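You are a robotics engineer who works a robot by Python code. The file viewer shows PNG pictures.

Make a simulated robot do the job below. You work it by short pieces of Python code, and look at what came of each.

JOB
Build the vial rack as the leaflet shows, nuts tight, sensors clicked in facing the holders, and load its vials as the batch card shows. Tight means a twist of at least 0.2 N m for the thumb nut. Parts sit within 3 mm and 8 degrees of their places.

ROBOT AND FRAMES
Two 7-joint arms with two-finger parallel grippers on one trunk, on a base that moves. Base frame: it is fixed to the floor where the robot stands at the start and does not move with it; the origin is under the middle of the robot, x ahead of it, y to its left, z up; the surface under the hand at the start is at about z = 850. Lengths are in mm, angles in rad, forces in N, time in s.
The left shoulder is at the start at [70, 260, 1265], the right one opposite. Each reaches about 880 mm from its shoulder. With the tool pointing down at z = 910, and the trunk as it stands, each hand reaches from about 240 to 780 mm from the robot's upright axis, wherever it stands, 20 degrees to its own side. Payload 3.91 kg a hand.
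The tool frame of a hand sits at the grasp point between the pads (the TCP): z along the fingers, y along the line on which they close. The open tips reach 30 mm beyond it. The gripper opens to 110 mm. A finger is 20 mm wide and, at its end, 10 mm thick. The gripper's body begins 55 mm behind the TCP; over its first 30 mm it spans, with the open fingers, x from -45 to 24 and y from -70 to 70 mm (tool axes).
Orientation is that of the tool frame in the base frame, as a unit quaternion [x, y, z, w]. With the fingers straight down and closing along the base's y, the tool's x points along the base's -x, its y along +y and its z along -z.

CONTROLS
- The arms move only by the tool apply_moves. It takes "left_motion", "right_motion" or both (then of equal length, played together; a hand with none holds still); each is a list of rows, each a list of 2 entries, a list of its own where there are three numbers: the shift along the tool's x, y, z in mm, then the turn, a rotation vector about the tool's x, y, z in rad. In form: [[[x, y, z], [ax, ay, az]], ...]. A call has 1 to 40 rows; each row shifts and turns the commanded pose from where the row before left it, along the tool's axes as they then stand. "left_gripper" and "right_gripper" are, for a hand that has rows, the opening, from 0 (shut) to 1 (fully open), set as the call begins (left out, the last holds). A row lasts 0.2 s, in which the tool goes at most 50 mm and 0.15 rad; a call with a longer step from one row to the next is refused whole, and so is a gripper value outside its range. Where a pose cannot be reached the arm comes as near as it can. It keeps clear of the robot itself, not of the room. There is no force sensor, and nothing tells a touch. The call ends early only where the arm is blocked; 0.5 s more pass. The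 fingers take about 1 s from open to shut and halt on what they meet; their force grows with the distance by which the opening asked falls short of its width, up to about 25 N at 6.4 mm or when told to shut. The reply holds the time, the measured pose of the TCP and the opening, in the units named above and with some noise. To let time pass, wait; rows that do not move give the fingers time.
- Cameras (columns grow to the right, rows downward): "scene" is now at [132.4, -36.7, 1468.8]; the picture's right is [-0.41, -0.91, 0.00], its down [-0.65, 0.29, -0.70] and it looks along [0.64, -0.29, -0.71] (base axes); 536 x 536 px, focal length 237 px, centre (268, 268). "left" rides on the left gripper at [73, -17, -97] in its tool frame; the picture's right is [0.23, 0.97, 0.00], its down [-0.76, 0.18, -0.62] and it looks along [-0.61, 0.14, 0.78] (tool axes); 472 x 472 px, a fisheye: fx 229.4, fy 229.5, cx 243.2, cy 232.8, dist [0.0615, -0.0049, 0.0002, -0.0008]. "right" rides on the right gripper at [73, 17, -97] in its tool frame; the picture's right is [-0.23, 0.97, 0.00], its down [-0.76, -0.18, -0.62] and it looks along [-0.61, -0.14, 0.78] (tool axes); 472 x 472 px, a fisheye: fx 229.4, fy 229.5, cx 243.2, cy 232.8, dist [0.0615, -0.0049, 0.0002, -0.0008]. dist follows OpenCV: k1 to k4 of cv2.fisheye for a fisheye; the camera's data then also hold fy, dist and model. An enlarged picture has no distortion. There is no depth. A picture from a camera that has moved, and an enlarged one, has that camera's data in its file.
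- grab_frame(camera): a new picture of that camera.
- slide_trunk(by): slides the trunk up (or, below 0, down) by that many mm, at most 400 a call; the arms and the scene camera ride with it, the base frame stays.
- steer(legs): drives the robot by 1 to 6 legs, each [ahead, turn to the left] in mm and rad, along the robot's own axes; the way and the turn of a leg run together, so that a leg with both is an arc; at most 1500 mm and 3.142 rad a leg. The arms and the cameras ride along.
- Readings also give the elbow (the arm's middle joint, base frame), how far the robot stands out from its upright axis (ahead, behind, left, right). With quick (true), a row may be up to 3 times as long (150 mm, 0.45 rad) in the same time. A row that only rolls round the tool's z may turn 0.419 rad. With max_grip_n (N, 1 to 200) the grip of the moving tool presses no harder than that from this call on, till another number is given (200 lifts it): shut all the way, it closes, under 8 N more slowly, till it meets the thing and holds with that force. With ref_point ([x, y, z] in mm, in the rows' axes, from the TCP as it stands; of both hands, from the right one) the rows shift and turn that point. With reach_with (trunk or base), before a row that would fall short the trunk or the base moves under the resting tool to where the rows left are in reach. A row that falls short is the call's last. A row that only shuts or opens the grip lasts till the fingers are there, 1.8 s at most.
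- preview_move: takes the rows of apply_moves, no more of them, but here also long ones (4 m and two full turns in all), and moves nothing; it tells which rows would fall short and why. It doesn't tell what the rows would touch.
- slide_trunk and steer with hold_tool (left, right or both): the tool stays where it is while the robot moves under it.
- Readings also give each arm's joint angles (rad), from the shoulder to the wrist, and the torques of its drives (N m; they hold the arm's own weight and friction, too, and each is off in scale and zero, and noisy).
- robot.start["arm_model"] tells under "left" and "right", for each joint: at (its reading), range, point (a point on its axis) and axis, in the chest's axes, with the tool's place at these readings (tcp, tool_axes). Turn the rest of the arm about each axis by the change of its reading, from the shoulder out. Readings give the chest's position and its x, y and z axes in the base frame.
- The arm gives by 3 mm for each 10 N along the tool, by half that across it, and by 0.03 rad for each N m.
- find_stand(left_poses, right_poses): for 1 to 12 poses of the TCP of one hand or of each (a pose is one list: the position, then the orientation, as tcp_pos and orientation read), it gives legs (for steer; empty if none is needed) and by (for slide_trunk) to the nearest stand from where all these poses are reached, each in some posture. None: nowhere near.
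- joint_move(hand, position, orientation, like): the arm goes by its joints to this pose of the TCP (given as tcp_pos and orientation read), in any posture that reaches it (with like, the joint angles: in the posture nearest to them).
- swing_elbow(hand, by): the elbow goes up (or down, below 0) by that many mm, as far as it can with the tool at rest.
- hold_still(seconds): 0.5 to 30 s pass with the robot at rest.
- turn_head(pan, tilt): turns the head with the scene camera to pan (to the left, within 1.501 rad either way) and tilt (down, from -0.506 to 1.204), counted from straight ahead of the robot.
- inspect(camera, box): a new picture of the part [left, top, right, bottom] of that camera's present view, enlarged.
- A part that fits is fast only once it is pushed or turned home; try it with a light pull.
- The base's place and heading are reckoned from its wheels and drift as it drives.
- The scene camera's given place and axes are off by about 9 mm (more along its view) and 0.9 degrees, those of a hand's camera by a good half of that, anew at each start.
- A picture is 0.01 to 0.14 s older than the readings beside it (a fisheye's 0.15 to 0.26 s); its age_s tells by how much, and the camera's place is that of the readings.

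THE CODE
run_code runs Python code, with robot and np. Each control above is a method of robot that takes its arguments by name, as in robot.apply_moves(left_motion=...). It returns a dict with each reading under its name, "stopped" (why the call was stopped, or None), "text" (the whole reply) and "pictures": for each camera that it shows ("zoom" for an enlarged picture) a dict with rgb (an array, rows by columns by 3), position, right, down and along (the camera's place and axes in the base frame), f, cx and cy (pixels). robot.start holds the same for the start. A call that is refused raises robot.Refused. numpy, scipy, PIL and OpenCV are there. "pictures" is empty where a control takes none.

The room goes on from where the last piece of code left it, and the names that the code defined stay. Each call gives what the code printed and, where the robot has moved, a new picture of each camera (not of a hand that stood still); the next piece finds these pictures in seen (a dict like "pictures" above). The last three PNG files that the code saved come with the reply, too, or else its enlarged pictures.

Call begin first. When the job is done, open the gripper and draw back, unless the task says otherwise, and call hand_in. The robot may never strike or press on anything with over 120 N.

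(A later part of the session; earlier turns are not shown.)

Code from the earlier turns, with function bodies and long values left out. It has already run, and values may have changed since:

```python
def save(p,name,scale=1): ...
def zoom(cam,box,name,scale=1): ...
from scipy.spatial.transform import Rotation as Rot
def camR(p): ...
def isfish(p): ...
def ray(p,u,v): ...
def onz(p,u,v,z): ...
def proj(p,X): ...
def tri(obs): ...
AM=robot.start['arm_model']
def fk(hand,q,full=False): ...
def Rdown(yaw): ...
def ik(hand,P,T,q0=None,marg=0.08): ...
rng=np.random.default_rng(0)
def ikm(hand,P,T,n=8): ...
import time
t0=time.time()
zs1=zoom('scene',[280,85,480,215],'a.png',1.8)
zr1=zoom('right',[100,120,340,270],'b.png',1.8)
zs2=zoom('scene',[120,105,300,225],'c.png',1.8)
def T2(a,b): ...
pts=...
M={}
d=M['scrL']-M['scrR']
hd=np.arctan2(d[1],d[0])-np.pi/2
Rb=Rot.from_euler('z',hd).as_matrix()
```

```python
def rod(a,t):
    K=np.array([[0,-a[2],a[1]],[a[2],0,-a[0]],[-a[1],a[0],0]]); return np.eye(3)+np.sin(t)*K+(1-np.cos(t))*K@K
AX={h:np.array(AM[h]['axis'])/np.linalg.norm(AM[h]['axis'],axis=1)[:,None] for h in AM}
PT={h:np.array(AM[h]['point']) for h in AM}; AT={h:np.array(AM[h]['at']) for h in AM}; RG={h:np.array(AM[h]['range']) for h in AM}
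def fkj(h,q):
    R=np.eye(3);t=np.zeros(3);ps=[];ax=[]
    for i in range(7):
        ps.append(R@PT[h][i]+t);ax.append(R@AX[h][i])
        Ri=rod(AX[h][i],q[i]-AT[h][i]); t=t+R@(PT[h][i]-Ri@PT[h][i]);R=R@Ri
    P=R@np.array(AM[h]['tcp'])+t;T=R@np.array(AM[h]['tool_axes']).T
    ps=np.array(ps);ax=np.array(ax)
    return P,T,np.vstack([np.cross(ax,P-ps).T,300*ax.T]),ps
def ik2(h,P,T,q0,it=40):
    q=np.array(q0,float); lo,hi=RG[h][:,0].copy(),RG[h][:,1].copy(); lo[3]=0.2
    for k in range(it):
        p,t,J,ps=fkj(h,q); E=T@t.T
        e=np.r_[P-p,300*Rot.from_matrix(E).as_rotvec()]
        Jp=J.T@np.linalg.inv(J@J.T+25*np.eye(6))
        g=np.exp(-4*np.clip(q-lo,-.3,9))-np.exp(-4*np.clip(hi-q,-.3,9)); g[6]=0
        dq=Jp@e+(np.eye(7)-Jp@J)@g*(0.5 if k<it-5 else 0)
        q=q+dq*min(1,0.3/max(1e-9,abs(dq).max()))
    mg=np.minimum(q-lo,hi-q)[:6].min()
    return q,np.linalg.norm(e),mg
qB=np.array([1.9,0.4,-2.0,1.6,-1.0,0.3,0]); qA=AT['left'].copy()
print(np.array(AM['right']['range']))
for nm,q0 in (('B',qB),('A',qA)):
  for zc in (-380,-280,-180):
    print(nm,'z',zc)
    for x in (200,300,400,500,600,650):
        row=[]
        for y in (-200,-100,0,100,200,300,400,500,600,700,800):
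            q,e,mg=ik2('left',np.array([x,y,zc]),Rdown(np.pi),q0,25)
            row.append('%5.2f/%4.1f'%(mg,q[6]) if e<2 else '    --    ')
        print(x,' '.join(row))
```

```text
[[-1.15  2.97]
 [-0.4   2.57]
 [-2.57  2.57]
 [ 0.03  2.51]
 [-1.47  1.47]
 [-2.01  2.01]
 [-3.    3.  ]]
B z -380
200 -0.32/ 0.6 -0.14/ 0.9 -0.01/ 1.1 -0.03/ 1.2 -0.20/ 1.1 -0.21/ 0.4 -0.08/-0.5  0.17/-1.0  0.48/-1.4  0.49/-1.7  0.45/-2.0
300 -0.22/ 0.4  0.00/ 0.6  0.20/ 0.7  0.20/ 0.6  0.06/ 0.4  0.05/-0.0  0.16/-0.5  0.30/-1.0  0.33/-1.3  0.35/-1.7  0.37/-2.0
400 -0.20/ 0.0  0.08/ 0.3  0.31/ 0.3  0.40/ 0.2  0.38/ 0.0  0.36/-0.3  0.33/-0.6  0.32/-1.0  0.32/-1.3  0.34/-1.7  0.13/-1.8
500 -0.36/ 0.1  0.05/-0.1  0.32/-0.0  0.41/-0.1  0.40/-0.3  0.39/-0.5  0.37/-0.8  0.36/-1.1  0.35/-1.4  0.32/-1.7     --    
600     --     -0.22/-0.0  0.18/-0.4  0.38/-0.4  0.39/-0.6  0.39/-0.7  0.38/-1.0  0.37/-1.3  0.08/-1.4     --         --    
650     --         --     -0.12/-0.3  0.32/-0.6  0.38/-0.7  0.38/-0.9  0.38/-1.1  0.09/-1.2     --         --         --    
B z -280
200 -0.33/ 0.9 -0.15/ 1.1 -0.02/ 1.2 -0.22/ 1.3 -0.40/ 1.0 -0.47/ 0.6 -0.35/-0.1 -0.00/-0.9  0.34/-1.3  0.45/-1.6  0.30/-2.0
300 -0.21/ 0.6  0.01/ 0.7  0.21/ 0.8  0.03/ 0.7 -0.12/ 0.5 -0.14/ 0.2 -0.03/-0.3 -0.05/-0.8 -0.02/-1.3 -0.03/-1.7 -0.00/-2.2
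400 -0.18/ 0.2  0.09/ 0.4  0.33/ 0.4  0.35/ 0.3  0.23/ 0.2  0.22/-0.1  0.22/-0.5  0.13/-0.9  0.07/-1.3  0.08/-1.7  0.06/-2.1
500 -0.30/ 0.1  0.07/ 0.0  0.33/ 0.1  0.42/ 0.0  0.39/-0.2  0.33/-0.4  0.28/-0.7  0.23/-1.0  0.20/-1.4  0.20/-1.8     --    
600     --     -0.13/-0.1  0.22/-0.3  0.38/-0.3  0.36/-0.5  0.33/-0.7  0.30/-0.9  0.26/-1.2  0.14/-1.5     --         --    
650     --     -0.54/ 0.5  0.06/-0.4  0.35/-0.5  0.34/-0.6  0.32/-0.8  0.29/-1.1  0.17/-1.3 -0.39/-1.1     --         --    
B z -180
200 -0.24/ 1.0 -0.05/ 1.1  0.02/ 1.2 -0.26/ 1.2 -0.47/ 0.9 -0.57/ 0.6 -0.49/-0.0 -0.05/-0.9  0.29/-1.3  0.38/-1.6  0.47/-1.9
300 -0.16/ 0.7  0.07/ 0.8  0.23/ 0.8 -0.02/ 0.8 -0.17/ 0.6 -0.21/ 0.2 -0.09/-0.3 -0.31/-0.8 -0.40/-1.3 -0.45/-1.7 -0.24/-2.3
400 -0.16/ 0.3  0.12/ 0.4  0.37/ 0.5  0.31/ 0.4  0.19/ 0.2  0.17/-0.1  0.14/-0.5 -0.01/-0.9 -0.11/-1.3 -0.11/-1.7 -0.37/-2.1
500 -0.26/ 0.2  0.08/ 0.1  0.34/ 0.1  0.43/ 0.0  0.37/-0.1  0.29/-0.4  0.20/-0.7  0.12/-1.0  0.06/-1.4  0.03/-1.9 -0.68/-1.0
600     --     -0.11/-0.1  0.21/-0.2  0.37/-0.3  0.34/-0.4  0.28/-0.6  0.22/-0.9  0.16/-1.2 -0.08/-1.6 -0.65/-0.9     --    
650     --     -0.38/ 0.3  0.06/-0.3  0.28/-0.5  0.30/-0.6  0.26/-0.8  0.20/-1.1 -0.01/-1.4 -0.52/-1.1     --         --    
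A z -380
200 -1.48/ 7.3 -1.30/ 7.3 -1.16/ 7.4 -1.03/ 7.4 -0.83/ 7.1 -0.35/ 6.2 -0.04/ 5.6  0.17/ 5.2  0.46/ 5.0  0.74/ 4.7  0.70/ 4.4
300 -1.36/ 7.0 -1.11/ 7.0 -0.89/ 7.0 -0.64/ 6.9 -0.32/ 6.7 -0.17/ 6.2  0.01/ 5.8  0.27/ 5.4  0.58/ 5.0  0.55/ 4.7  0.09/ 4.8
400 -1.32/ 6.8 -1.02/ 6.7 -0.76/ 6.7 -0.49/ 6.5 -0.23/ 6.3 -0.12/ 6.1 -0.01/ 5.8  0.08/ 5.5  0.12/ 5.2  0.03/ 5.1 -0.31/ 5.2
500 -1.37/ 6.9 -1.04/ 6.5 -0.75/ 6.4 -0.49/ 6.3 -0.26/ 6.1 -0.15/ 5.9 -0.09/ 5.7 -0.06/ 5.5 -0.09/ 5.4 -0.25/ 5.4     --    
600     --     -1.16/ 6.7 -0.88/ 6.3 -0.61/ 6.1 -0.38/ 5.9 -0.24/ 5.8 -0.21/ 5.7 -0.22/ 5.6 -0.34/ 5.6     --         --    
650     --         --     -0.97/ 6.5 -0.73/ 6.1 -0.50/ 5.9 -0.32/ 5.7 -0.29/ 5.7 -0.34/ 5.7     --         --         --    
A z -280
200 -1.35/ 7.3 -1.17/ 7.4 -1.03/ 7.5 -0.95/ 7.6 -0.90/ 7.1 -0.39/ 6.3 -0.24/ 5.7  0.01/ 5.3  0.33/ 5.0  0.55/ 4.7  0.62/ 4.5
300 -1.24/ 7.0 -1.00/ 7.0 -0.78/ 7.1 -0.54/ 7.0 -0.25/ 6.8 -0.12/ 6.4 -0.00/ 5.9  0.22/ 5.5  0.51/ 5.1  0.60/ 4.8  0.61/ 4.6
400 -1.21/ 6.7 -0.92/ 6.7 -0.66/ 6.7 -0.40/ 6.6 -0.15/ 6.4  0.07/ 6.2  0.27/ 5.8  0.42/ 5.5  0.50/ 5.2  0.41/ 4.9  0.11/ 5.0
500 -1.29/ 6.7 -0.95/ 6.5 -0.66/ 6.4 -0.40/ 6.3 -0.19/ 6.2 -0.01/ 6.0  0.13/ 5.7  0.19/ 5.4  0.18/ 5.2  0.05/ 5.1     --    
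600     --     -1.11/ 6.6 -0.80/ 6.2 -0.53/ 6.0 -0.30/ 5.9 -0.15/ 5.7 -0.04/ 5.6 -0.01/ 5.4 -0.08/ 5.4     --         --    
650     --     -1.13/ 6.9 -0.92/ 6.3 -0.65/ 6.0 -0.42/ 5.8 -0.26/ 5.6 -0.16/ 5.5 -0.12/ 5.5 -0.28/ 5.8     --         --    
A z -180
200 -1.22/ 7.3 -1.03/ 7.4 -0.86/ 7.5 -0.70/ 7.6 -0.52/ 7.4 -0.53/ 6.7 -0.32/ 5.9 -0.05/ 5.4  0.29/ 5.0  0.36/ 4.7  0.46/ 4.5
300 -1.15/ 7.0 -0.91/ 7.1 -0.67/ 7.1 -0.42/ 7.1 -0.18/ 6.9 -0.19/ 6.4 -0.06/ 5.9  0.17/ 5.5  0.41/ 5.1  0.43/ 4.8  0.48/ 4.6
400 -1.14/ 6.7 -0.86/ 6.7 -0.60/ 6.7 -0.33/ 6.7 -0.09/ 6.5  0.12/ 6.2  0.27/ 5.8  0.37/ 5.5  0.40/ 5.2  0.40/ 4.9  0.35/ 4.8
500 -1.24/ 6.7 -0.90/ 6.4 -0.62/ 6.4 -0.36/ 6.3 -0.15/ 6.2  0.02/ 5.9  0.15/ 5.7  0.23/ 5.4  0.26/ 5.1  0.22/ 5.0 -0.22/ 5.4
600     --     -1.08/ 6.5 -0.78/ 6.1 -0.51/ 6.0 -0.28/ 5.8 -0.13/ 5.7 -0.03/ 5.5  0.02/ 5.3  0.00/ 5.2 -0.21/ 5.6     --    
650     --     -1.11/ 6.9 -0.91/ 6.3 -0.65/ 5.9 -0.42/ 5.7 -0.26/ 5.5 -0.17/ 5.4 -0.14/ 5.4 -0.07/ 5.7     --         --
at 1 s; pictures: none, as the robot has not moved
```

```python
keys=dict(pl=(765,165,890),plp=(761,-345,1000),h1=(650,340,920),h1u=(650,340,1050),h6=(650,-10,920),d1=(765,-190,1020),d6=(765,-500,1020),d6u=(765,-500,1130),s1=(555,305,930),s6=(555,30,930),s6u=(555,30,1020),
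 nR=(761,-555,1000),nRu=(761,-555,1060),v8=(575,-550,950),v8u=(575,-550,1050),v1=(575,-220,950),v1u=(575,-220,1050))
def evalstand(u0,v0,th,zc,verbose=False):
    R=Rot.from_euler('z',th).as_matrix(); out={}
    for k,p in keys.items():
        P=R@(np.array(p)-[u0,v0,zc])
        q,e,mg=ik2('left',P,Rdown(np.pi+th),qB,14)
        out[k]=(min(mg,(q[3]-0.5))-e/20,q[6],q[3])
    if verbose:
        for k in out: print(k,np.round(out[k],2))
    return min(o[0] for o in out.values()),min(out,key=lambda k:out[k][0])
res=[]
t0=time.time()
for th in (0.3,0.5,0.7):
  for u0 in (140,190):
    for v0 in (-400,-340,-280):
      for zc in (1350,1410):
        m,k=evalstand(u0,v0,th,zc); res.append((round(m,2),k,th,u0,v0,zc))
res.sort(reverse=True); print(time.time()-t0)
for r in res[:12]: print(r)
b=res[0]; evalstand(b[3],b[4],b[2],b[5],True)
```

```text
8.021735668182373
(np.float64(-0.0), 'v1u', 0.3, 190, -340, 1350)
(np.float64(-0.02), 'nR', 0.3, 190, -340, 1410)
(np.float64(-0.07), 'v1u', 0.3, 190, -400, 1350)
(np.float64(-0.08), 'nR', 0.5, 140, -280, 1350)
(np.float64(-0.1), 'h1', 0.7, 140, -280, 1410)
(np.float64(-0.12), 'v1u', 0.7, 140, -280, 1350)
(np.float64(-0.12), 'h1u', 0.3, 140, -400, 1350)
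(np.float64(-0.13), 'v1u', 0.7, 190, -280, 1410)
(np.float64(-0.15), 's6u', 0.5, 190, -280, 1350)
(np.float64(-0.18), 'v1u', 0.5, 190, -340, 1350)
(np.float64(-0.24), 'nR', 0.3, 140, -340, 1350)
(np.float64(-0.25), 'h1', 0.5, 190, -280, 1410)
pl [ 0.52 -1.19  1.24]
plp [0.4  0.01 1.57]
h1 [ 0.3  -1.56  1.11]
h1u [ 0.02 -1.79  1.16]
h6 [ 0.45 -0.54  2.04]
d1 [ 0.36 -0.18  1.81]
d6 [ 0.26 -0.03  1.05]
d6u [0.27 0.05 1.16]
s1 [ 0.33 -1.61  1.52]
s6 [ 0.24 -0.6   2.28]
s6u [ 0.03 -0.39  2.49]
nR [ 0.04 -0.07  0.69]
nRu [ 0.07 -0.03  0.81]
v8 [0.11 0.43 1.4 ]
v8u [0.13 0.58 1.57]
v1 [0.19 0.43 2.32]
v1u [-0.    0.61  2.52]
at 1 s; pictures: none, as the robot has not moved
```

```python
robot.turn_head(pan=-1.3,tilt=0.6)
p=robot.grab_frame(camera='scene')['pictures']['scene']; save(p,'a.png',1.5); pa=p
robot.turn_head(pan=1.0,tilt=0.6)
p=robot.grab_frame(camera='scene')['pictures']['scene']; save(p,'b.png',1.5); pb=p
robot.turn_head(pan=-0.26,tilt=0.7)
```

```text
at 7 s; pictures: scene, a.png, b.png
```

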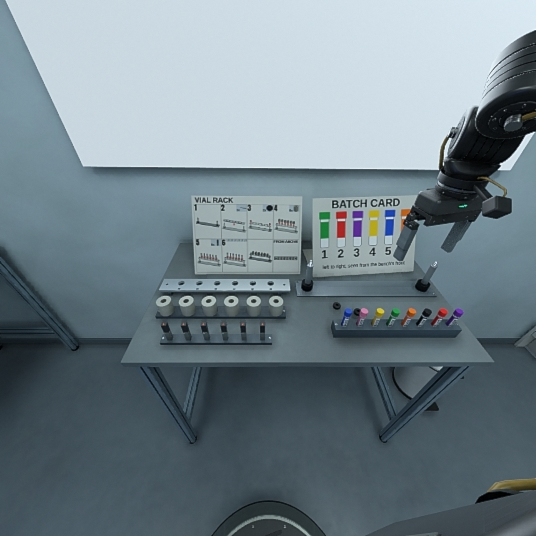

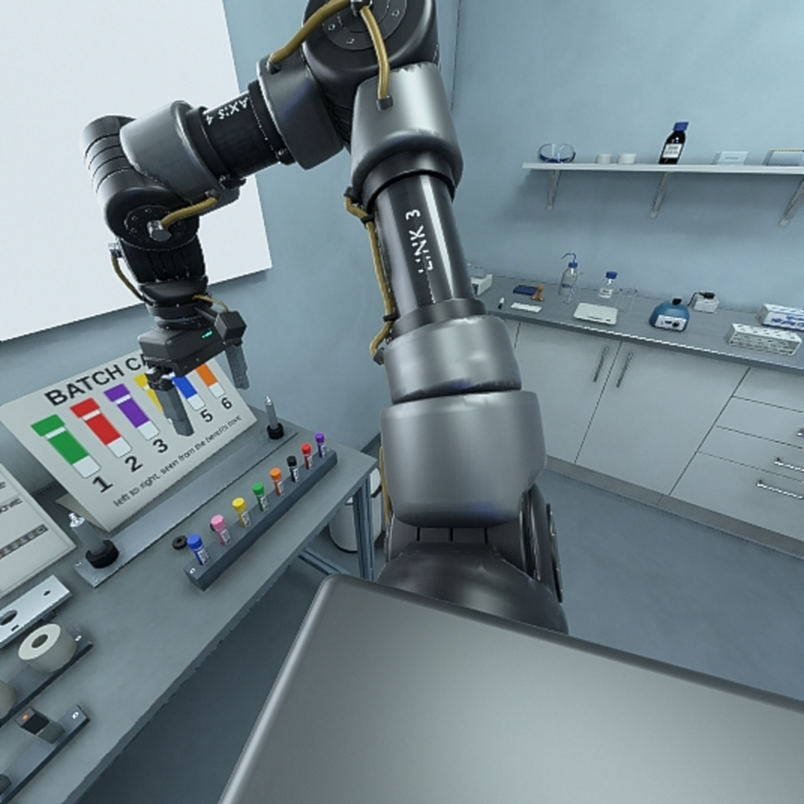

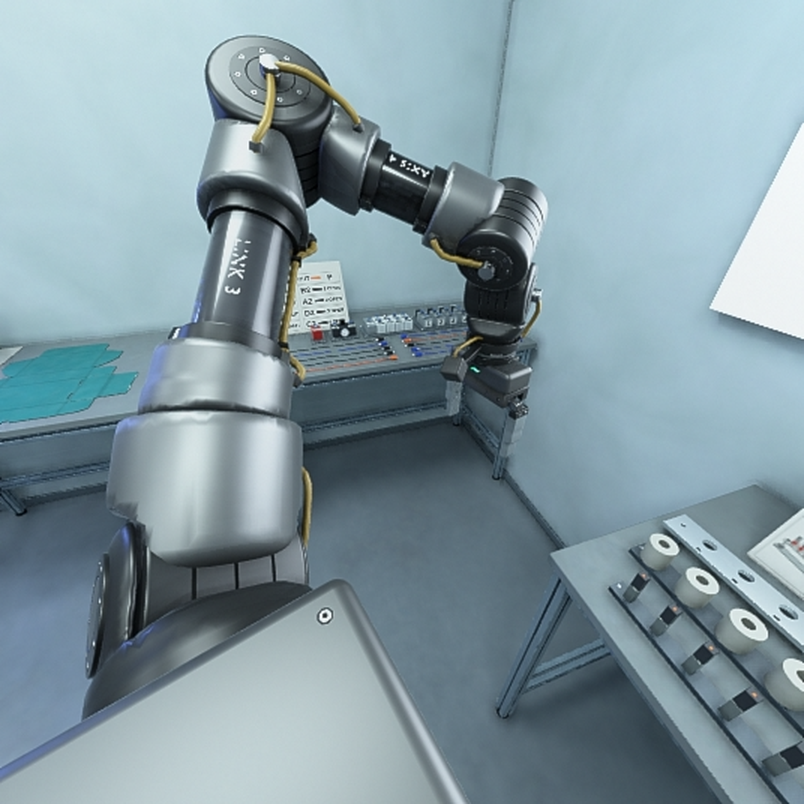

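```python
print('cabinet base',onz(pa,700/1.5,520/1.5,0),onz(pa,560/1.5,475/1.5,0))
keys=dict(pl=(765,165,890),plp=(761,-345,1000),h1=(650,340,920),h1u=(650,340,1020),h6=(650,-10,920),d1=(765,-190,1020),d6=(765,-500,1020),d6u=(765,-500,1130),s1=(555,305,930),s6=(555,30,930),s6u=(555,30,1000),nR=(761,-555,1030))
res=[]
for th in (0.15,0.25,0.35,0.45):
  for u0 in (140,170,200):
    for v0 in (-370,-340,-310):
      for zc in (1340,1380):
        m,k=evalstand(u0,v0,th,zc); res.append((round(m,2),k,th,u0,v0,zc))
res.sort(reverse=True)
for r in res[:12]: print(r)
b=res[0]; evalstand(b[3],b[4],b[2],b[5],True)
```

```text
cabinet base [-1048.85 -1578.74     0.  ] [ -402.83 -1713.94     0.  ]
(np.float64(0.14), 's6u', 0.35, 140, -370, 1340)
(np.float64(0.1), 's6u', 0.25, 200, -370, 1340)
(np.float64(0.1), 'nR', 0.35, 170, -340, 1380)
(np.float64(0.09), 's6u', 0.45, 140, -310, 1340)
(np.float64(0.09), 's6u', 0.35, 170, -340, 1340)
(np.float64(0.09), 's1', 0.35, 170, -370, 1380)
(np.float64(0.09), 'nR', 0.25, 200, -370, 1380)
(np.float64(0.07), 'h1', 0.35, 200, -340, 1380)
(np.float64(0.07), 'h1', 0.35, 170, -370, 1340)
(np.float64(0.06), 'h1', 0.45, 170, -340, 1340)
(np.float64(0.05), 'nR', 0.25, 170, -370, 1340)
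(np.float64(0.04), 'nR', 0.35, 140, -340, 1340)
pl [ 0.43 -1.31  0.93]
plp [ 0.39 -0.14  1.49]
h1 [ 0.19 -1.53  0.77]
h1u [ 0.15 -1.98  0.71]
h6 [ 0.45 -0.7   1.89]
d1 [ 0.33 -0.36  1.67]
d6 [ 0.37 -0.13  1.02]
d6u [ 0.34 -0.07  1.11]
s1 [ 0.31 -1.71  1.27]
s6 [ 0.38 -0.75  2.14]
s6u [ 0.14 -0.64  2.27]
nR [ 0.19 -0.15  0.75]
at 7 s; pictures: none, as the robot has not moved
```

```python
r=robot.slide_trunk(by=100); print(r['text'])
r=robot.steer(legs=[[0,-1.40],[396,0],[0,0.84]]); print(r['text'])
r=robot.turn_head(pan=0.4,tilt=0.85)
```

```text
time: 9.2
left_tcp_pos: [444.6, 389.9, 1272.3]
left_orientation: [-0.001, 1.0, -0.001, 0.0]
left_gripper_width: 110.3
left_joint angles: [-0.489, 2.417, 0.489, 2.047, -1.045, 0.55, 2.616]
left_joint torques: [13.11, 9.9, 4.1, -4.03, 0.0, 0.17, -0.02]
left_elbow: [233.0, 498.6, 1610.5]
right_tcp_pos: [448.8, -441.1, 1317.3]
right_orientation: [0.0, 1.0, 0.0, 0.0]
right_gripper_width: 109.7
right_joint angles: [-0.342, 2.515, 0.229, 1.899, -0.951, 0.717, 2.424]
right_joint torques: [12.62, 11.51, 4.81, -6.69, 0.06, 0.06, 0.05]
right_elbow: [201.2, -475.0, 1644.7]
trunk travel left (down, up): [-875.0, 65.0]
robot x, y, heading: [1.3, -1.6, 0.003]
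stands out: [505.0, 284.0, 583.0, 556.0]
chest position: [0.8, 1.1, 1366.3]
chest axes: [[1.0, 0.0, -0.0008], [0.0, 1.0, 0.0], [0.0008, 0.0, 1.0]]
head pan, tilt: [-0.26, 0.702]
time: 17.8
left_tcp_pos: [630.3, -325.7, 1272.7]
left_orientation: [0.301, 0.954, -0.001, 0.0]
left_gripper_width: 110.3
left_joint angles: [-0.489, 2.419, 0.489, 2.046, -1.045, 0.553, 2.615]
left_joint torques: [12.18, 9.22, 4.13, -4.11, 0.1, 0.11, 0.02]
left_elbow: [517.9, -117.5, 1613.0]
right_tcp_pos: [158.5, -1011.0, 1320.1]
right_orientation: [0.301, 0.954, 0.001, 0.0]
right_gripper_width: 109.7
right_joint angles: [-0.34, 2.515, 0.227, 1.899, -0.953, 0.719, 2.423]
right_joint torques: [11.34, 10.81, 4.65, -6.61, 0.16, -0.19, 0.06]
right_elbow: [-64.0, -899.8, 1647.8]
trunk travel left (down, up): [-875.0, 65.0]
robot x, y, heading: [42.0, -393.8, -0.607]
stands out: [504.0, 284.0, 583.0, 555.0]
chest position: [42.9, -391.7, 1365.3]
chest axes: [[0.8193, -0.5734, -0.0002], [0.5734, 0.8193, -0.0006], [0.0005, 0.0004, 1.0]]
head pan, tilt: [-0.26, 0.702]
at 19 s; pictures: scene, right, left
```

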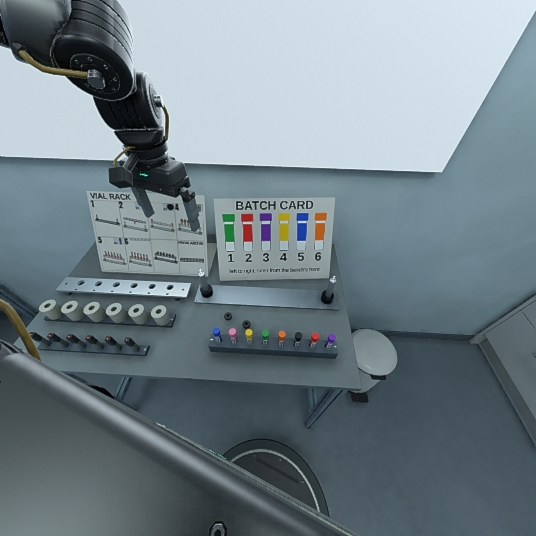

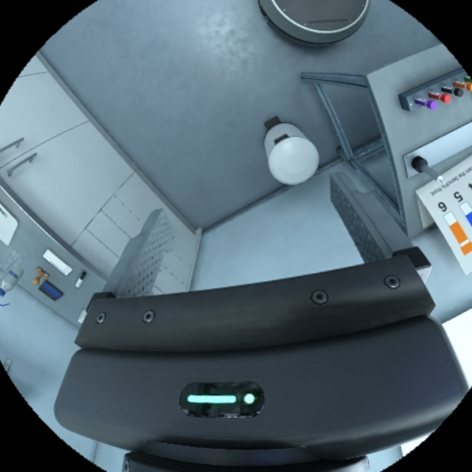

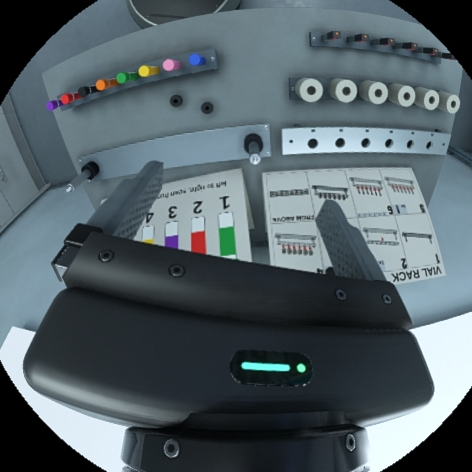

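```python
HD=-0.259
Rb=Rot.from_euler('z',HD).as_matrix()
def W(p): return Rb@np.array(p,float)      # bench -> base
def B(p): return Rb.T@np.array(p,float)
def RD(yaw): return Rdown(HD+yaw)
ST={}
def upd(r):
    for k,v in r.items():
        if k not in('pictures','text'): ST[k]=v
    if r.get('stopped'): print('STOPPED:',r['stopped'])
    return r
def pose(h,r=None):
    r=ST if r is None else r
    return np.array(r[h+'_tcp_pos'],float),Rot.from_quat(r[h+'_orientation']).as_matrix()
def chestIK(h,P,T,q0):
    C=np.array(ST['chest axes']).T; c=np.array(ST['chest position'])
    return ik2(h,C.T@(P-c),C.T@T,q0)
def show(h):
    P,T=pose(h); e=Rot.from_matrix(Rb.T@T@np.diag([-1,1,-1.])).as_euler('ZYX')
    print(h,'bench',B(P),'ypr',np.round(e,3).tolist(),'w',ST[h+'_gripper_width'],'q',np.array(ST[h+'_joint angles']),'t',ST['time'])
r=upd(robot.hold_still(seconds=0.5)); show('left')
g=robot.grab_frame(camera='left'); print(g.keys(), g['text'])
print(repr(g['pictures']['left']['right']),g['pictures']['left']['right'].tolist(),g['pictures']['left']['position'].tolist())
P=W([600,-130,1250]); T=RD(np.pi)
q,e,mg=chestIK('left',P,T,qB); print(q,e,mg)
sc=seen['scene']
# card top: intersect with left cam
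print(tri([(sc,214,198),(seen['left'],255,262)]))
```

```text
left bench [ 693.72 -154.17 1272.3 ] ypr [-0.352, -0.001, -0.002] w 110.3 q [-0.49  2.42  0.49  2.05 -1.04  0.55  2.62] t 19.8
dict_keys(['stopped', 'text', 'taken', 'pictures']) taken
array([ 0.37,  0.93, -0.  ]) [0.372, 0.9283, -0.0004] [560.8, -298.6, 1369.5]
[ 2.58  1.04 -2.26  2.43 -1.37  0.47  0.05] 3.062058064624605e-13 0.08699981485266672
(array([ 804.72, -392.21, 1149.51]), [array([-5.1,  7.7]), array([-9.1, 16.5])])
at 20 s; pictures: scene
```

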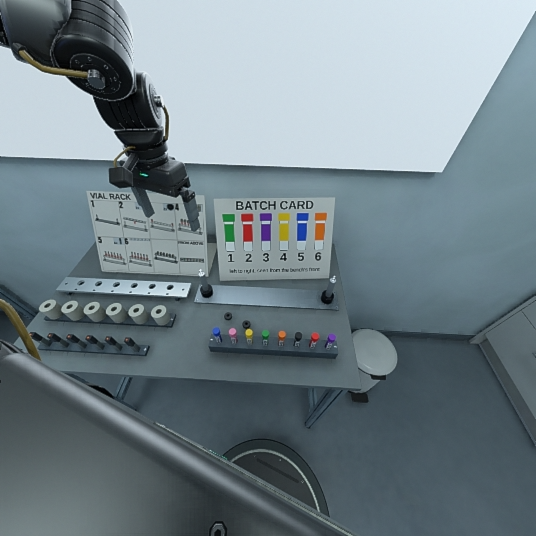

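```python
upd(robot.slide_trunk(by=55)); show('left')
P=W([650,-250,1300]); T=RD(np.pi)
q,e,mg=chestIK('left',P,T,qB); print(q,e,mg)
q0=np.array(ST['left_joint angles'])
C=np.array(ST['chest axes']).T; c=np.array(ST['chest position'])
for s_ in np.linspace(0,1,9):
    p_,t_,J,ps=fkj('left',q0+(q-q0)*s_); print(B(C@p_+c),t_[:,2],B(C@ps[3]+c))
try:
    r=upd(robot.joint_move(hand='left',position=P.tolist(),orientation=Rot.from_matrix(T).as_quat().tolist(),like=q.tolist())); print(r['text'])
except robot.Refused as ex: print('refused',ex)
show('left')
```

```text
left bench [ 692.18 -154.58 1327.2 ] ypr [-0.352, 0.002, -0.001] w 110.3 q [-0.49  2.42  0.49  2.05 -1.04  0.55  2.62] t 21.1
[ 2.36  0.68 -2.18  2.18 -1.18  0.44  0.18] 3.558254023553974e-13 0.28385476595388925
[ 692.89 -153.7  1326.72] [-0.  0. -1.] [ 532.12   21.41 1665.99]
[ 681.34  -54.6  1337.45] [ 0.11 -0.1  -0.99] [ 458.75  115.73 1640.83]
[ 657.54  -16.86 1302.15] [ 0.19 -0.27 -0.94] [ 415.24  180.62 1570.16]
[ 644.85  -45.68 1254.28] [ 0.21 -0.47 -0.86] [ 417.42  206.92 1484.29]
[ 640.84 -119.11 1225.63] [ 0.15 -0.62 -0.77] [ 462.46  194.53 1418.25]
[ 633.81 -201.15 1223.7 ] [ 0.02 -0.67 -0.75] [ 530.22  151.92 1398.96]
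[ 623.98 -259.55 1236.98] [-0.09 -0.57 -0.82] [ 591.19   92.82 1436.07]
[ 626.12 -276.82 1258.31] [-0.11 -0.33 -0.94] [ 617.16   31.58 1519.89]
[ 650.   -250.01 1300.  ] [ 0. -0. -1.] [ 590.24  -21.03 1626.03]
refused it found no way there; nothing moved
left bench [ 692.18 -154.58 1327.2 ] ypr [-0.352, 0.002, -0.001] w 110.3 q [-0.49  2.42  0.49  2.05 -1.04  0.55  2.62] t 21.1
at 21 s; pictures: scene, right, left
```

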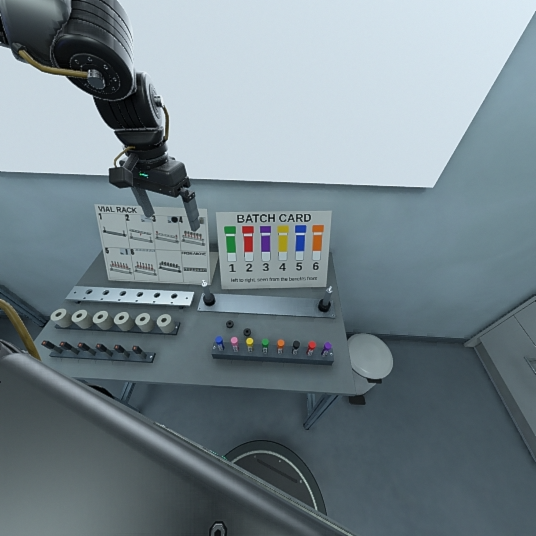

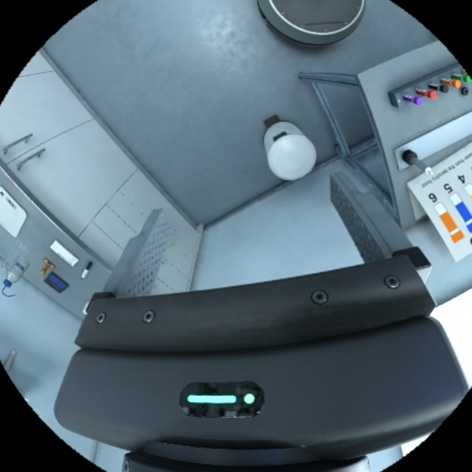

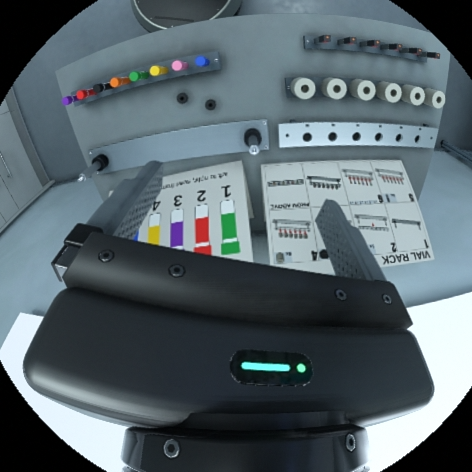

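```python
def jm_q(h,q):
    C=np.array(ST['chest axes']).T; c=np.array(ST['chest position'])
    p_,t_,J,ps=fkj(h,q)
    try:
        r=upd(robot.joint_move(hand=h,position=(C@p_+c).tolist(),orientation=Rot.from_matrix(C@t_).as_quat().tolist(),like=list(map(float,q))))
        show(h); return True
    except robot.Refused as ex: print('refused',ex); return False
if jm_q('left',q0+(q-q0)*0.55): jm_q('left',q)
```

```text
left bench [ 639.05 -150.86 1221.9 ] ypr [-1.332, -0.676, -0.285] w 110.3 q [ 1.03  1.46 -0.93  2.12 -1.13  0.49  1.27] t 24.7
left bench [ 651.   -250.63 1299.5 ] ypr [3.14, -0.002, 0.0] w 110.3 q [ 2.32  0.7  -2.12  2.17 -1.23  0.44  0.17] t 28.0
at 28 s; pictures: scene, left
```

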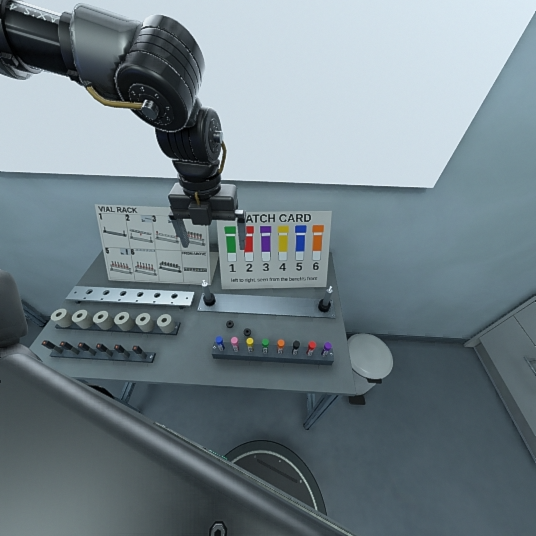

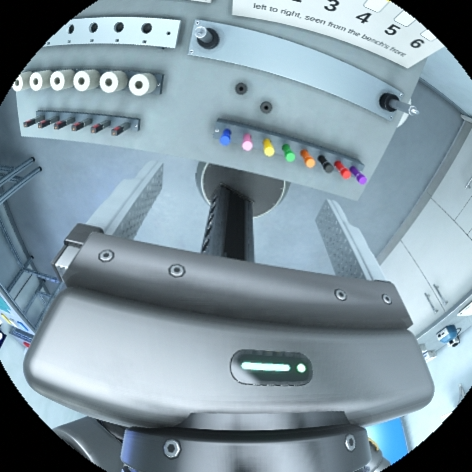

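```python
upd(robot.slide_trunk(by=-70)); show('left')
for i in range(6):
    r=upd(robot.hold_still(seconds=0.5)); g=robot.grab_frame(camera='left')['pictures']['left']
    g2=robot.inspect(camera='left',box=[100,20,200,120])['pictures']['zoom']
    print(r['left_tcp_pos'],r['left_orientation'],g['position'].tolist(),g['along'].tolist(),g2['position'].tolist(),g2['along'].tolist(),r['chest position'],r['left_joint torques'])
print({k:v for k,v in g2.items() if k!='rgb'})
```

```text
left bench [ 649.73 -251.28 1231.5 ] ypr [3.14, 0.0, 0.002] w 110.3 q [ 2.32  0.7  -2.13  2.17 -1.23  0.44  0.17] t 29.4
[563.8, -409.4, 1231.2] [0.992, -0.13, -0.001, 0.0] [639.4, -410.2, 1326.9] [-0.6226, 0.0205, -0.7823] [639.4, -410.2, 1326.9] [-0.6226, 0.0205, -0.7823] [42.6, -392.6, 1352.5] [14.17, -5.59, 4.59, -3.34, 0.07, 0.09, 0.0]
[563.9, -409.5, 1231.1] [0.992, -0.13, -0.001, 0.0] [639.5, -410.3, 1326.9] [-0.6226, 0.0205, -0.7823] [639.5, -410.3, 1326.9] [-0.6226, 0.0205, -0.7823] [42.7, -392.7, 1352.4] [14.33, -5.62, 4.62, -3.32, 0.09, 0.11, 0.02]
[563.9, -409.5, 1231.1] [0.992, -0.13, -0.001, 0.0] [639.5, -410.4, 1326.9] [-0.6226, 0.0205, -0.7823] [639.5, -410.4, 1326.9] [-0.6226, 0.0205, -0.7823] [42.7, -392.7, 1352.4] [14.25, -5.72, 4.71, -3.11, 0.08, 0.09, 0.03]
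[563.9, -409.5, 1231.1] [0.992, -0.13, -0.001, 0.0] [639.5, -410.3, 1326.8] [-0.6226, 0.0205, -0.7823] [639.5, -410.3, 1326.8] [-0.6226, 0.0205, -0.7823] [42.6, -392.7, 1352.4] [14.3, -5.79, 4.72, -3.36, 0.1, 0.11, 0.03]
[563.9, -409.5, 1231.1] [0.992, -0.13, -0.001, 0.0] [639.5, -410.3, 1326.8] [-0.6226, 0.0205, -0.7823] [639.5, -410.3, 1326.8] [-0.6226, 0.0205, -0.7823] [42.6, -392.7, 1352.4] [14.38, -5.7, 4.63, -3.31, 0.09, 0.1, 0.02]
[563.9, -409.5, 1231.1] [0.992, -0.13, -0.001, 0.0] [639.5, -410.3, 1326.8] [-0.6226, 0.0205, -0.7823] [639.5, -410.3, 1326.8] [-0.6226, 0.0205, -0.7823] [42.6, -392.7, 1352.4] [14.33, -5.69, 4.51, -3.22, 0.09, 0.1, 0.02]
{'position': array([ 639.5, -410.3, 1326.8]), 'right': array([-0.03, -1.  , -0.  ]), 'down': array([-0.78,  0.02,  0.62]), 'along': array([-0.62,  0.02, -0.78]), 'f': 510.1, 'cx': 538.0, 'cy': 743.1, 'age_s': 0.201}
at 32 s; pictures: scene, right, left, 051_zoom.png, 054_zoom.png, 057_zoom.png
```

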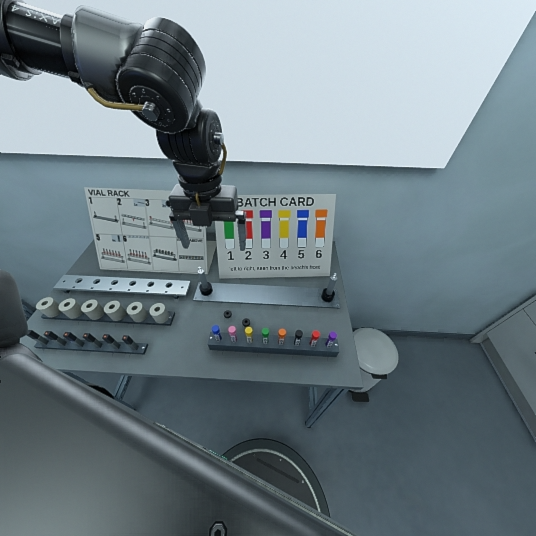

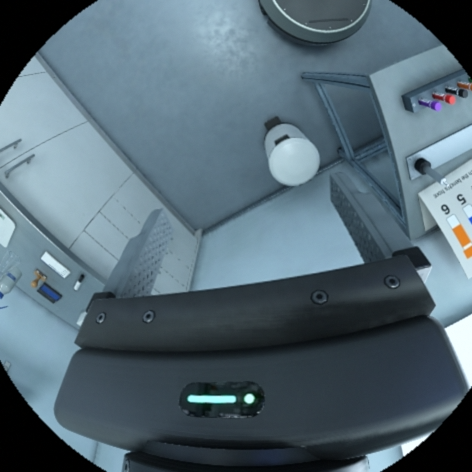

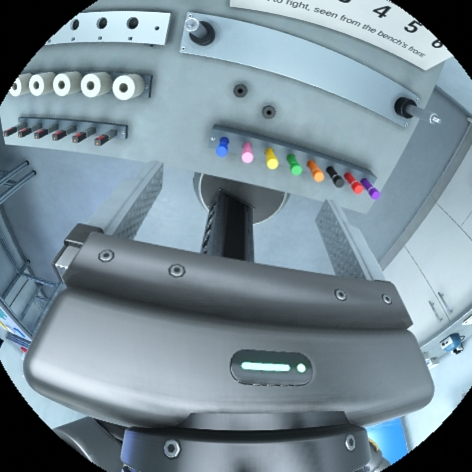

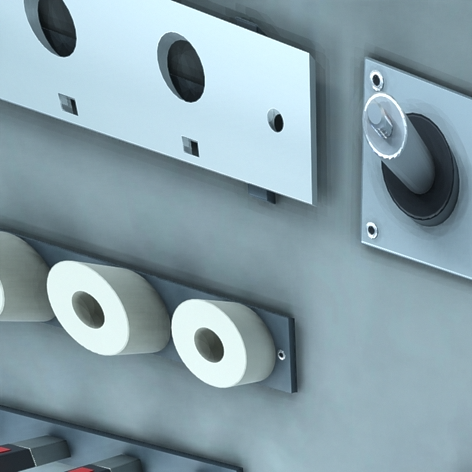

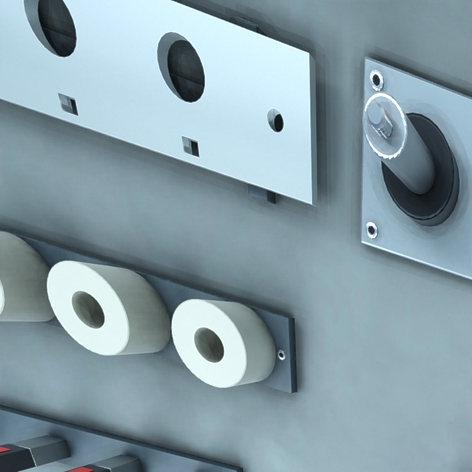

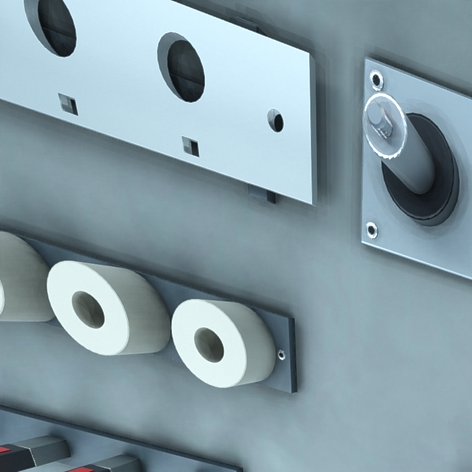

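```python
import pickle,os
CMD={}
def rows_to(h,P1,T1,step=30,astep=0.12,start=None,via_yaw=None):
    P0,T0=start if start is not None else CMD[h]
    rv=Rot.from_matrix(T1@T0.T).as_rotvec()
    n=max(1,int(np.ceil(max(np.linalg.norm(P1-P0)/step,np.linalg.norm(rv)/astep))))
    rows=[];Pp,Tp=P0,T0
    for i in range(1,n+1):
        Pi=P0+(P1-P0)*i/n; Ti=Rot.from_rotvec(rv*i/n).as_matrix()@T0
        rows.append([(Tp.T@(Pi-Pp)).tolist(),Rot.from_matrix(Tp.T@Ti).as_rotvec().tolist()]); Pp,Tp=Pi,Ti
    return rows
def send(h,rows,grip=None,**kw):
    r=None
    for i in range(0,len(rows),40):
        a={h+'_motion':rows[i:i+40]}
        if grip is not None: a[h+'_gripper']=float(grip)
        r=upd(robot.apply_moves(**a,**kw))
        if r['stopped']: break
    return r
def sync(h): CMD[h]=pose(h)
def goto(h,p,T=None,step=30,astep=0.12,grip=None,check=True,**kw):
    P1=W(p); T1=CMD[h][1] if T is None else T
    rows=rows_to(h,P1,T1,step,astep)
    if check and len(rows)>1:
        t=robot.preview_move(**{h+'_motion':rows[:40]})['text']
        if 'short' in t and 'would fall short' in t: print('PREVIEW:',t); raise RuntimeError('preview')
    r=send(h,rows,grip,**kw); CMD[h]=(P1,T1)
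    if r['stopped']: sync(h); raise RuntimeError('stopped')
    return r
sync('left'); sync('right')
print(robot.preview_move(left_motion=[[[0,0,10],[0,0,0]]])['text'])
r=goto('left',[600,100,1120],RD(np.pi)); show('left'); print(r['text']); print(r['pictures'].keys())
```

```text
every row is in reach
PREVIEW: left hand would fall short: row 8, 9, 10, 11, 12, 13 (row 8: joint 3, 5 at its end (1 is at the shoulder); short by 6.0 mm and 0.0 rad; another posture of the arm reaches the last pose; with reach_with the robot looks for a place from which the rows are in reach)
Traceback (most recent call last):
  File "code18", line 33, in <module>
    r=goto('left',[600,100,1120],RD(np.pi)); show('left'); print(r['text']); print(r['pictures'].keys())
  File "code18", line 27, in goto
    if 'short' in t and 'would fall short' in t: print('PREVIEW:',t); raise RuntimeError('preview')
                                                                      ^^^^^^^^^^^^^^^^^^^^^^^^^^^^^
RuntimeError: preview
at 32 s; pictures: scene
```

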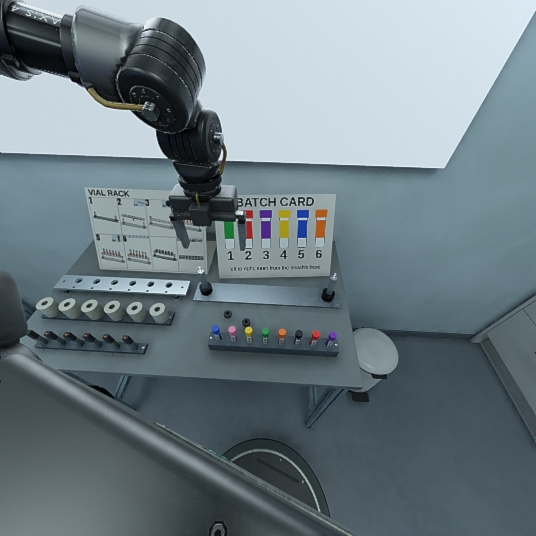

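```python
def goto(h,p,T=None,step=30,astep=0.12,grip=None,check=True,**kw):
    P1=W(p); T1=CMD[h][1] if T is None else T
    rows=rows_to(h,P1,T1,step,astep)
    if check and len(rows)>1:
        t=robot.preview_move(**{h+'_motion':rows[:40]})['text']
        if 'every row is in reach' not in t: print('PREVIEW:',t); raise RuntimeError('preview')
    r=send(h,rows,grip,**kw); CMD[h]=(P1,T1)
    if r['stopped']: sync(h); raise RuntimeError('stopped')
    return r
r=goto('left',[690,-200,1090],RD(np.pi)); show('left')
r=goto('left',[680,0,1060],RD(np.pi)); show('left')
r=goto('left',[650,170,1030],RD(np.pi)); show('left'); print(r['text']); print(r['pictures'].keys())
z=zoom('left',[100,40,400,240],'a.png',2)
```

```text
left bench [ 691.73 -198.97 1089.3 ] ypr [3.14, -0.002, 0.0] w 110.3 q [ 2.    0.83 -2.22  2.05 -1.16  0.11 -0.07] t 34.3
left bench [ 680.88    2.46 1059.8 ] ypr [3.14, -0.002, 0.002] w 110.3 q [ 2.07  1.36 -2.27  1.96 -1.34  0.02 -0.65] t 36.2
left bench [ 648.54  169.04 1028.3 ] ypr [3.14, -0.002, 0.002] w 110.3 q [ 1.99  1.67 -2.15  1.6  -1.41 -0.04 -1.28] t 38.1
time: 38.1
left_tcp_pos: [670.2, -2.7, 1028.3]
left_orientation: [0.992, -0.13, -0.001, 0.001]
left_gripper_width: 110.3
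left_joint angles: [1.988, 1.674, -2.149, 1.6, -1.41, -0.045, -1.285]
left_joint torques: [5.11, -10.64, 5.51, -0.62, 0.01, 0.05, 0.05]
left_elbow: [463.8, 94.7, 1335.3]
right_tcp_pos: [157.8, -1011.8, 1304.7]
right_orientation: [0.301, 0.954, 0.001, 0.0]
right_gripper_width: 109.7
right_joint angles: [-0.347, 2.508, 0.23, 1.906, -0.951, 0.705, 2.428]
right_joint torques: [12.24, 11.83, 5.1, -6.05, 0.11, -0.06, 0.19]
right_elbow: [-63.6, -901.7, 1633.5]
left joints allow a turn about the tool's z of: [1.745, -4.189]
trunk travel left (down, up): [-860.0, 80.0]
robot x, y, heading: [42.0, -393.8, -0.607]
stands out: [503.0, 284.0, 749.0, 558.0]
chest position: [42.7, -392.7, 1354.6]
chest axes: [[0.8192, -0.5735, -0.0001], [0.5735, 0.8192, 0.0], [0.0001, -0.0001, 1.0]]
head pan, tilt: [0.401, 0.852]
dict_keys([])
at 38 s; pictures: scene, left, a.png
```

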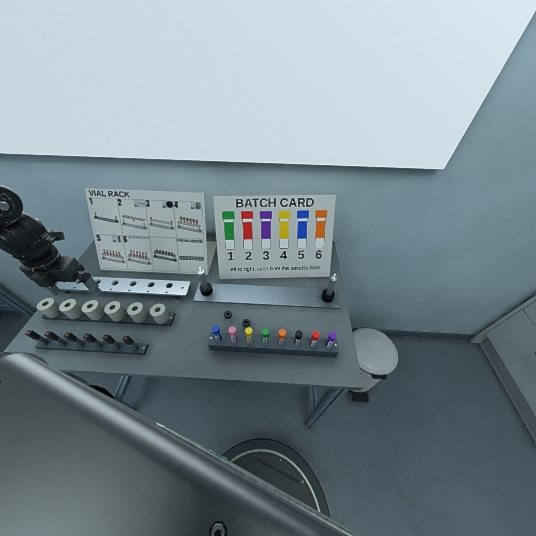

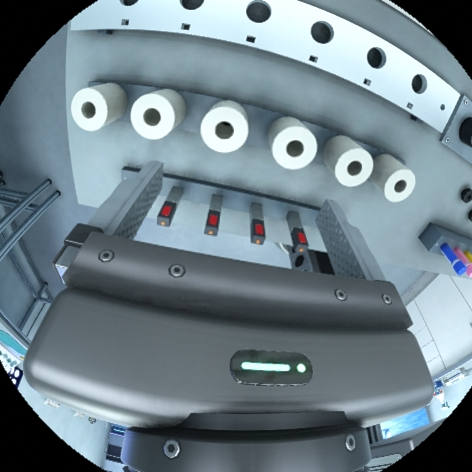

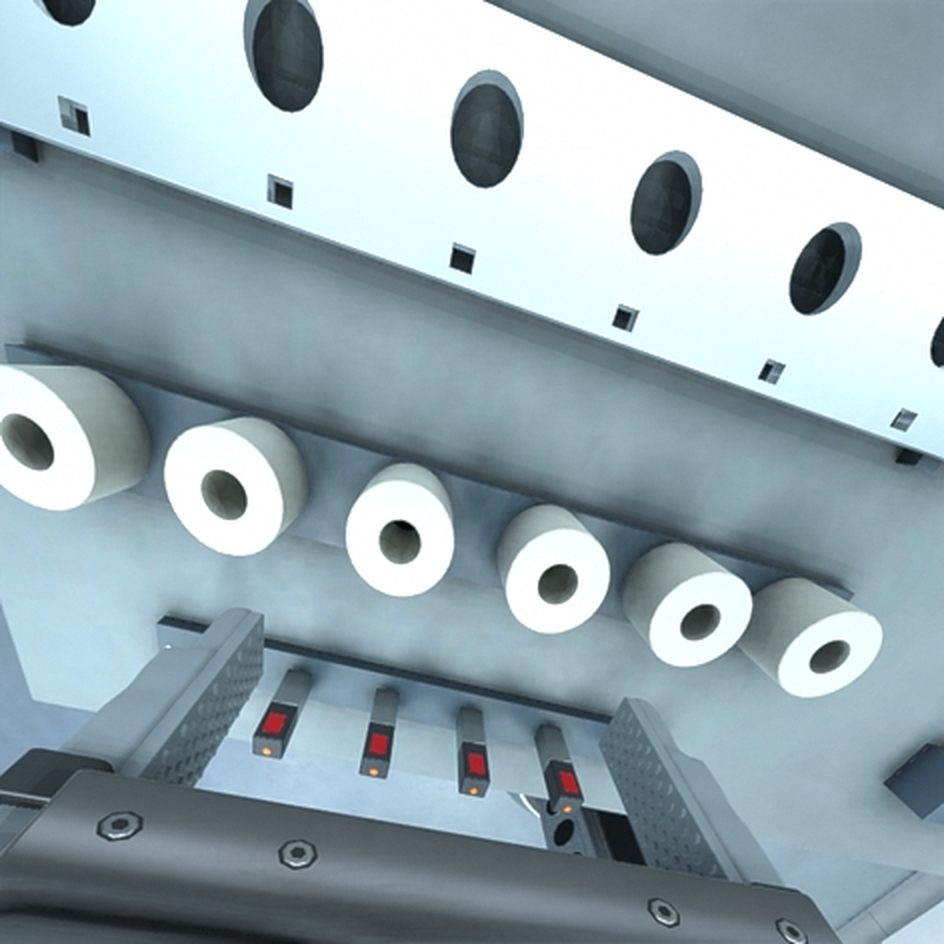

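```python
from scipy import ndimage as ndi
def frame(cam): return robot.grab_frame(camera=cam)['pictures'][cam]
def zoom_at(cam,fr,X,half):
    c=proj(fr,X); d=np.linalg.norm(np.array(X)-fr['position']); hp=max(half/d*fr['f'],8)
    N=fr['rgb'].shape[0]
    box=[max(0,c[0]-hp),max(0,c[1]-hp),min(N,c[0]+hp),min(N,c[1]+hp)]
    if box[2]-box[0]<8 or box[3]-box[1]<8: return None
    return robot.inspect(camera=cam,box=[int(round(b)) for b in box])['pictures']['zoom']
def orange(p):
    a=p['rgb'].astype(float); w=a[...,0]-a[...,2]; 
    m=(w>45)&(a[...,1]>0.45*a[...,0])&(a[...,1]-a[...,2]>15)
    lab,n=ndi.label(m); out=[]
    for i in range(1,n+1):
        mm=lab==i
        if mm.sum()<3: continue
        md=ndi.binary_dilation(mm,iterations=2); wt=np.clip((w+5)/(0.8*np.percentile(w[mm],80)+5),0,1)*md
        yy,xx=np.nonzero(md); out.append((float((xx*wt[yy,xx]).sum()/wt.sum()),float((yy*wt[yy,xx]).sum()/wt.sum()),float(wt.sum())))
    return out
for o in orange(z): print(o,B(onz(z,o[0],o[1],935)))
fr=frame('left')
zz=zoom_at('left',fr,onz(z,373/2,772/2,935),20); save(zz,'a.png'); print(zz['f'],zz['cx'],zz['cy'],orange(zz))
for o in orange(zz): print(B(onz(zz,o[0],o[1],935)))
for o in orange(fr): print('fish',o,B(onz(fr,o[0],o[1],935)))
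```

```text
(132.97644796051674, 375.0553781390622, 14.495528669121516) [570.59 236.42 935.  ]
(186.42789984329676, 385.3537158670356, 13.528642309427154) [569.52 184.27 935.  ]
(236.37536829699474, 394.9410724808485, 13.648793565683645) [568.51 132.2  935.  ]
(283.2823311367381, 404.0020593080726, 13.756373937677052) [567.42  80.04 935.  ]
1760.8 486.0 234.4 [(236.89074186375584, 234.63838112564616, 491.1914893617021)]
[569.21 184.03 935.  ]
fish (162.5538498877495, 222.86178023178203, 11.068502350570853) [570.92 236.69 935.  ]
fish (210.1732716525315, 232.12166538164996, 12.790927021696252) [569.99 184.95 935.  ]
fish (257.49720545495194, 241.14397496087636, 13.27299703264095) [569.11 132.74 935.  ]
fish (300.85005364806864, 249.4503755364807, 12.552188552188552) [568.01  80.66 935.  ]
fish (467.9139696873286, 256.24266383261016, 62.14850652082457) [ 612.13 -223.28  935.  ]
at 38 s; pictures: a.png
```

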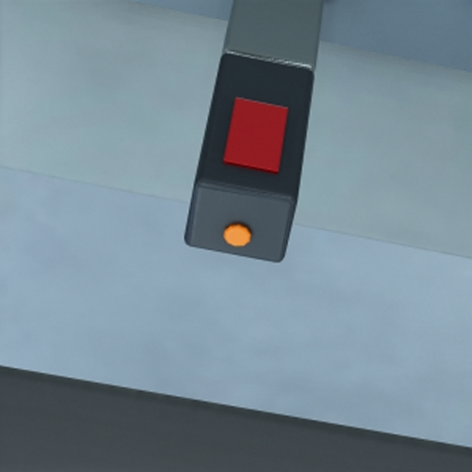

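```python
DOTS=[W([569.2+1.05*(3-i-1),184+52.1*(2-i),935]) for i in range(6)]
CAMOFF={'left':np.array([73,-17,-97.]),'right':np.array([73,17,-97.])}
def handpts(h,P,T,w=110):
    L=[[0,w/2+10,30],[0,-w/2-10,30],[-45,70,-55],[-45,-70,-55],[24,70,-55],[24,-70,-55],[105,30,-85],[105,-45,-85],[60,30,-70],[60,-45,-70],[105,0,-130]]
    return np.array([B(P+T@np.array(l,float)) for l in L])
cands=[]
rng=np.random.default_rng(1)
qn=np.array(ST['left_joint angles'])
for yaw in np.linspace(np.pi-0.9,np.pi+3.3,15):
    got=0
    for tr in range(40):
        tv=rng.uniform(-0.5,0.5,2)*(1 if tr<30 else 0.3)
        T=Rot.from_rotvec(W([tv[0],tv[1],0])).as_matrix()@RD(yaw)
        tgt=W([568,rng.uniform(110,220),935]); d=rng.uniform(165,230)
        dirn=T@np.array([-0.3,0.07,0.95]); P=tgt-dirn*d-T@CAMOFF['left']
        hp=handpts('left',P,T)
        if hp[:,2].min()<975 or hp[:,0].max()>790 or hp[:,1].min()<-80: continue
        q0=qn.copy(); q0[6]=-1.2+yaw-np.pi
        q,e,mg=chestIK('left',P,T,q0)
        if e<1 and mg>0.12 and abs(q[6])<2.75 and q[3]>0.6:
            cands.append((yaw,B(P),T,tv,mg)); got+=1
            if got==2: break
for c_ in cands: print(round(c_[0],2),c_[1],c_[3],round(c_[4],2))
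```

```text
2.24 [ 549.18  226.6  1015.47] [-0.19 -0.08] 0.62
2.24 [ 538.58  136.62 1048.64] [ 0.25 -0.22] 0.19
2.54 [ 560.58  133.88 1036.35] [0.34 0.01] 0.32
2.54 [ 511.34  206.41 1019.26] [-0.23 -0.49] 0.37
2.84 [ 572.01  192.77 1031.59] [-0.39  0.13] 0.61
2.84 [ 549.83  191.17 1031.73] [ 0.15 -0.07] 0.49
3.14 [ 546.49  190.57 1021.22] [-0.12 -0.08] 0.6
3.14 [ 538.41  161.77 1024.87] [-0.22 -0.19] 0.53
3.44 [ 525.92  206.   1009.39] [ 0.03 -0.35] 0.47
3.44 [ 549.88  166.17 1041.12] [-0.31 -0.11] 0.56
3.74 [ 542.11  147.12 1049.92] [ 0.02 -0.19] 0.34
3.74 [ 547.9   129.03 1021.73] [ 0.14 -0.12] 0.31
4.04 [ 558.9    99.4  1045.43] [ 0.25 -0.06] 0.22
4.04 [ 552.04  180.27 1030.07] [ 0.06 -0.11] 0.49
4.34 [ 552.81  145.06 1028.1 ] [-0.38 -0.14] 0.58
4.34 [ 581.17  116.88 1018.5 ] [-0.07  0.19] 0.23
4.64 [ 574.79  177.7  1026.18] [-0.22  0.05] 0.61
4.64 [ 577.01  208.24 1023.47] [-0.08  0.08] 0.55
4.94 [ 541.08  135.24 1048.71] [ 0.12 -0.25] 0.24
4.94 [ 534.4   168.81 1020.34] [-0.43 -0.42] 0.44
5.24 [ 532.93  166.76 1035.72] [ 0.25 -0.37] 0.24
5.24 [ 579.18  153.58 1028.  ] [-0.01  0.02] 0.52
5.54 [ 562.81  120.72 1025.32] [ 0.02 -0.2 ] 0.35
5.54 [ 590.54  152.8  1034.5 ] [-0.06  0.13] 0.44
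5.84 [ 570.56  191.97 1019.65] [-0.3  -0.15] 0.63
5.84 [ 577.35  179.17 1029.21] [-0.3  -0.02] 0.68
6.14 [ 540.24  187.79 1027.53] [-0.25 -0.4 ] 0.44
6.14 [ 554.82  126.85 1026.35] [ 0.21 -0.28] 0.23
6.44 [ 552.03  119.1  1008.68] [ 0.11 -0.46] 0.23
6.44 [ 571.    140.76 1037.82] [ 0.18 -0.06] 0.39
at 38 s; pictures: none, as the robot has not moved
```

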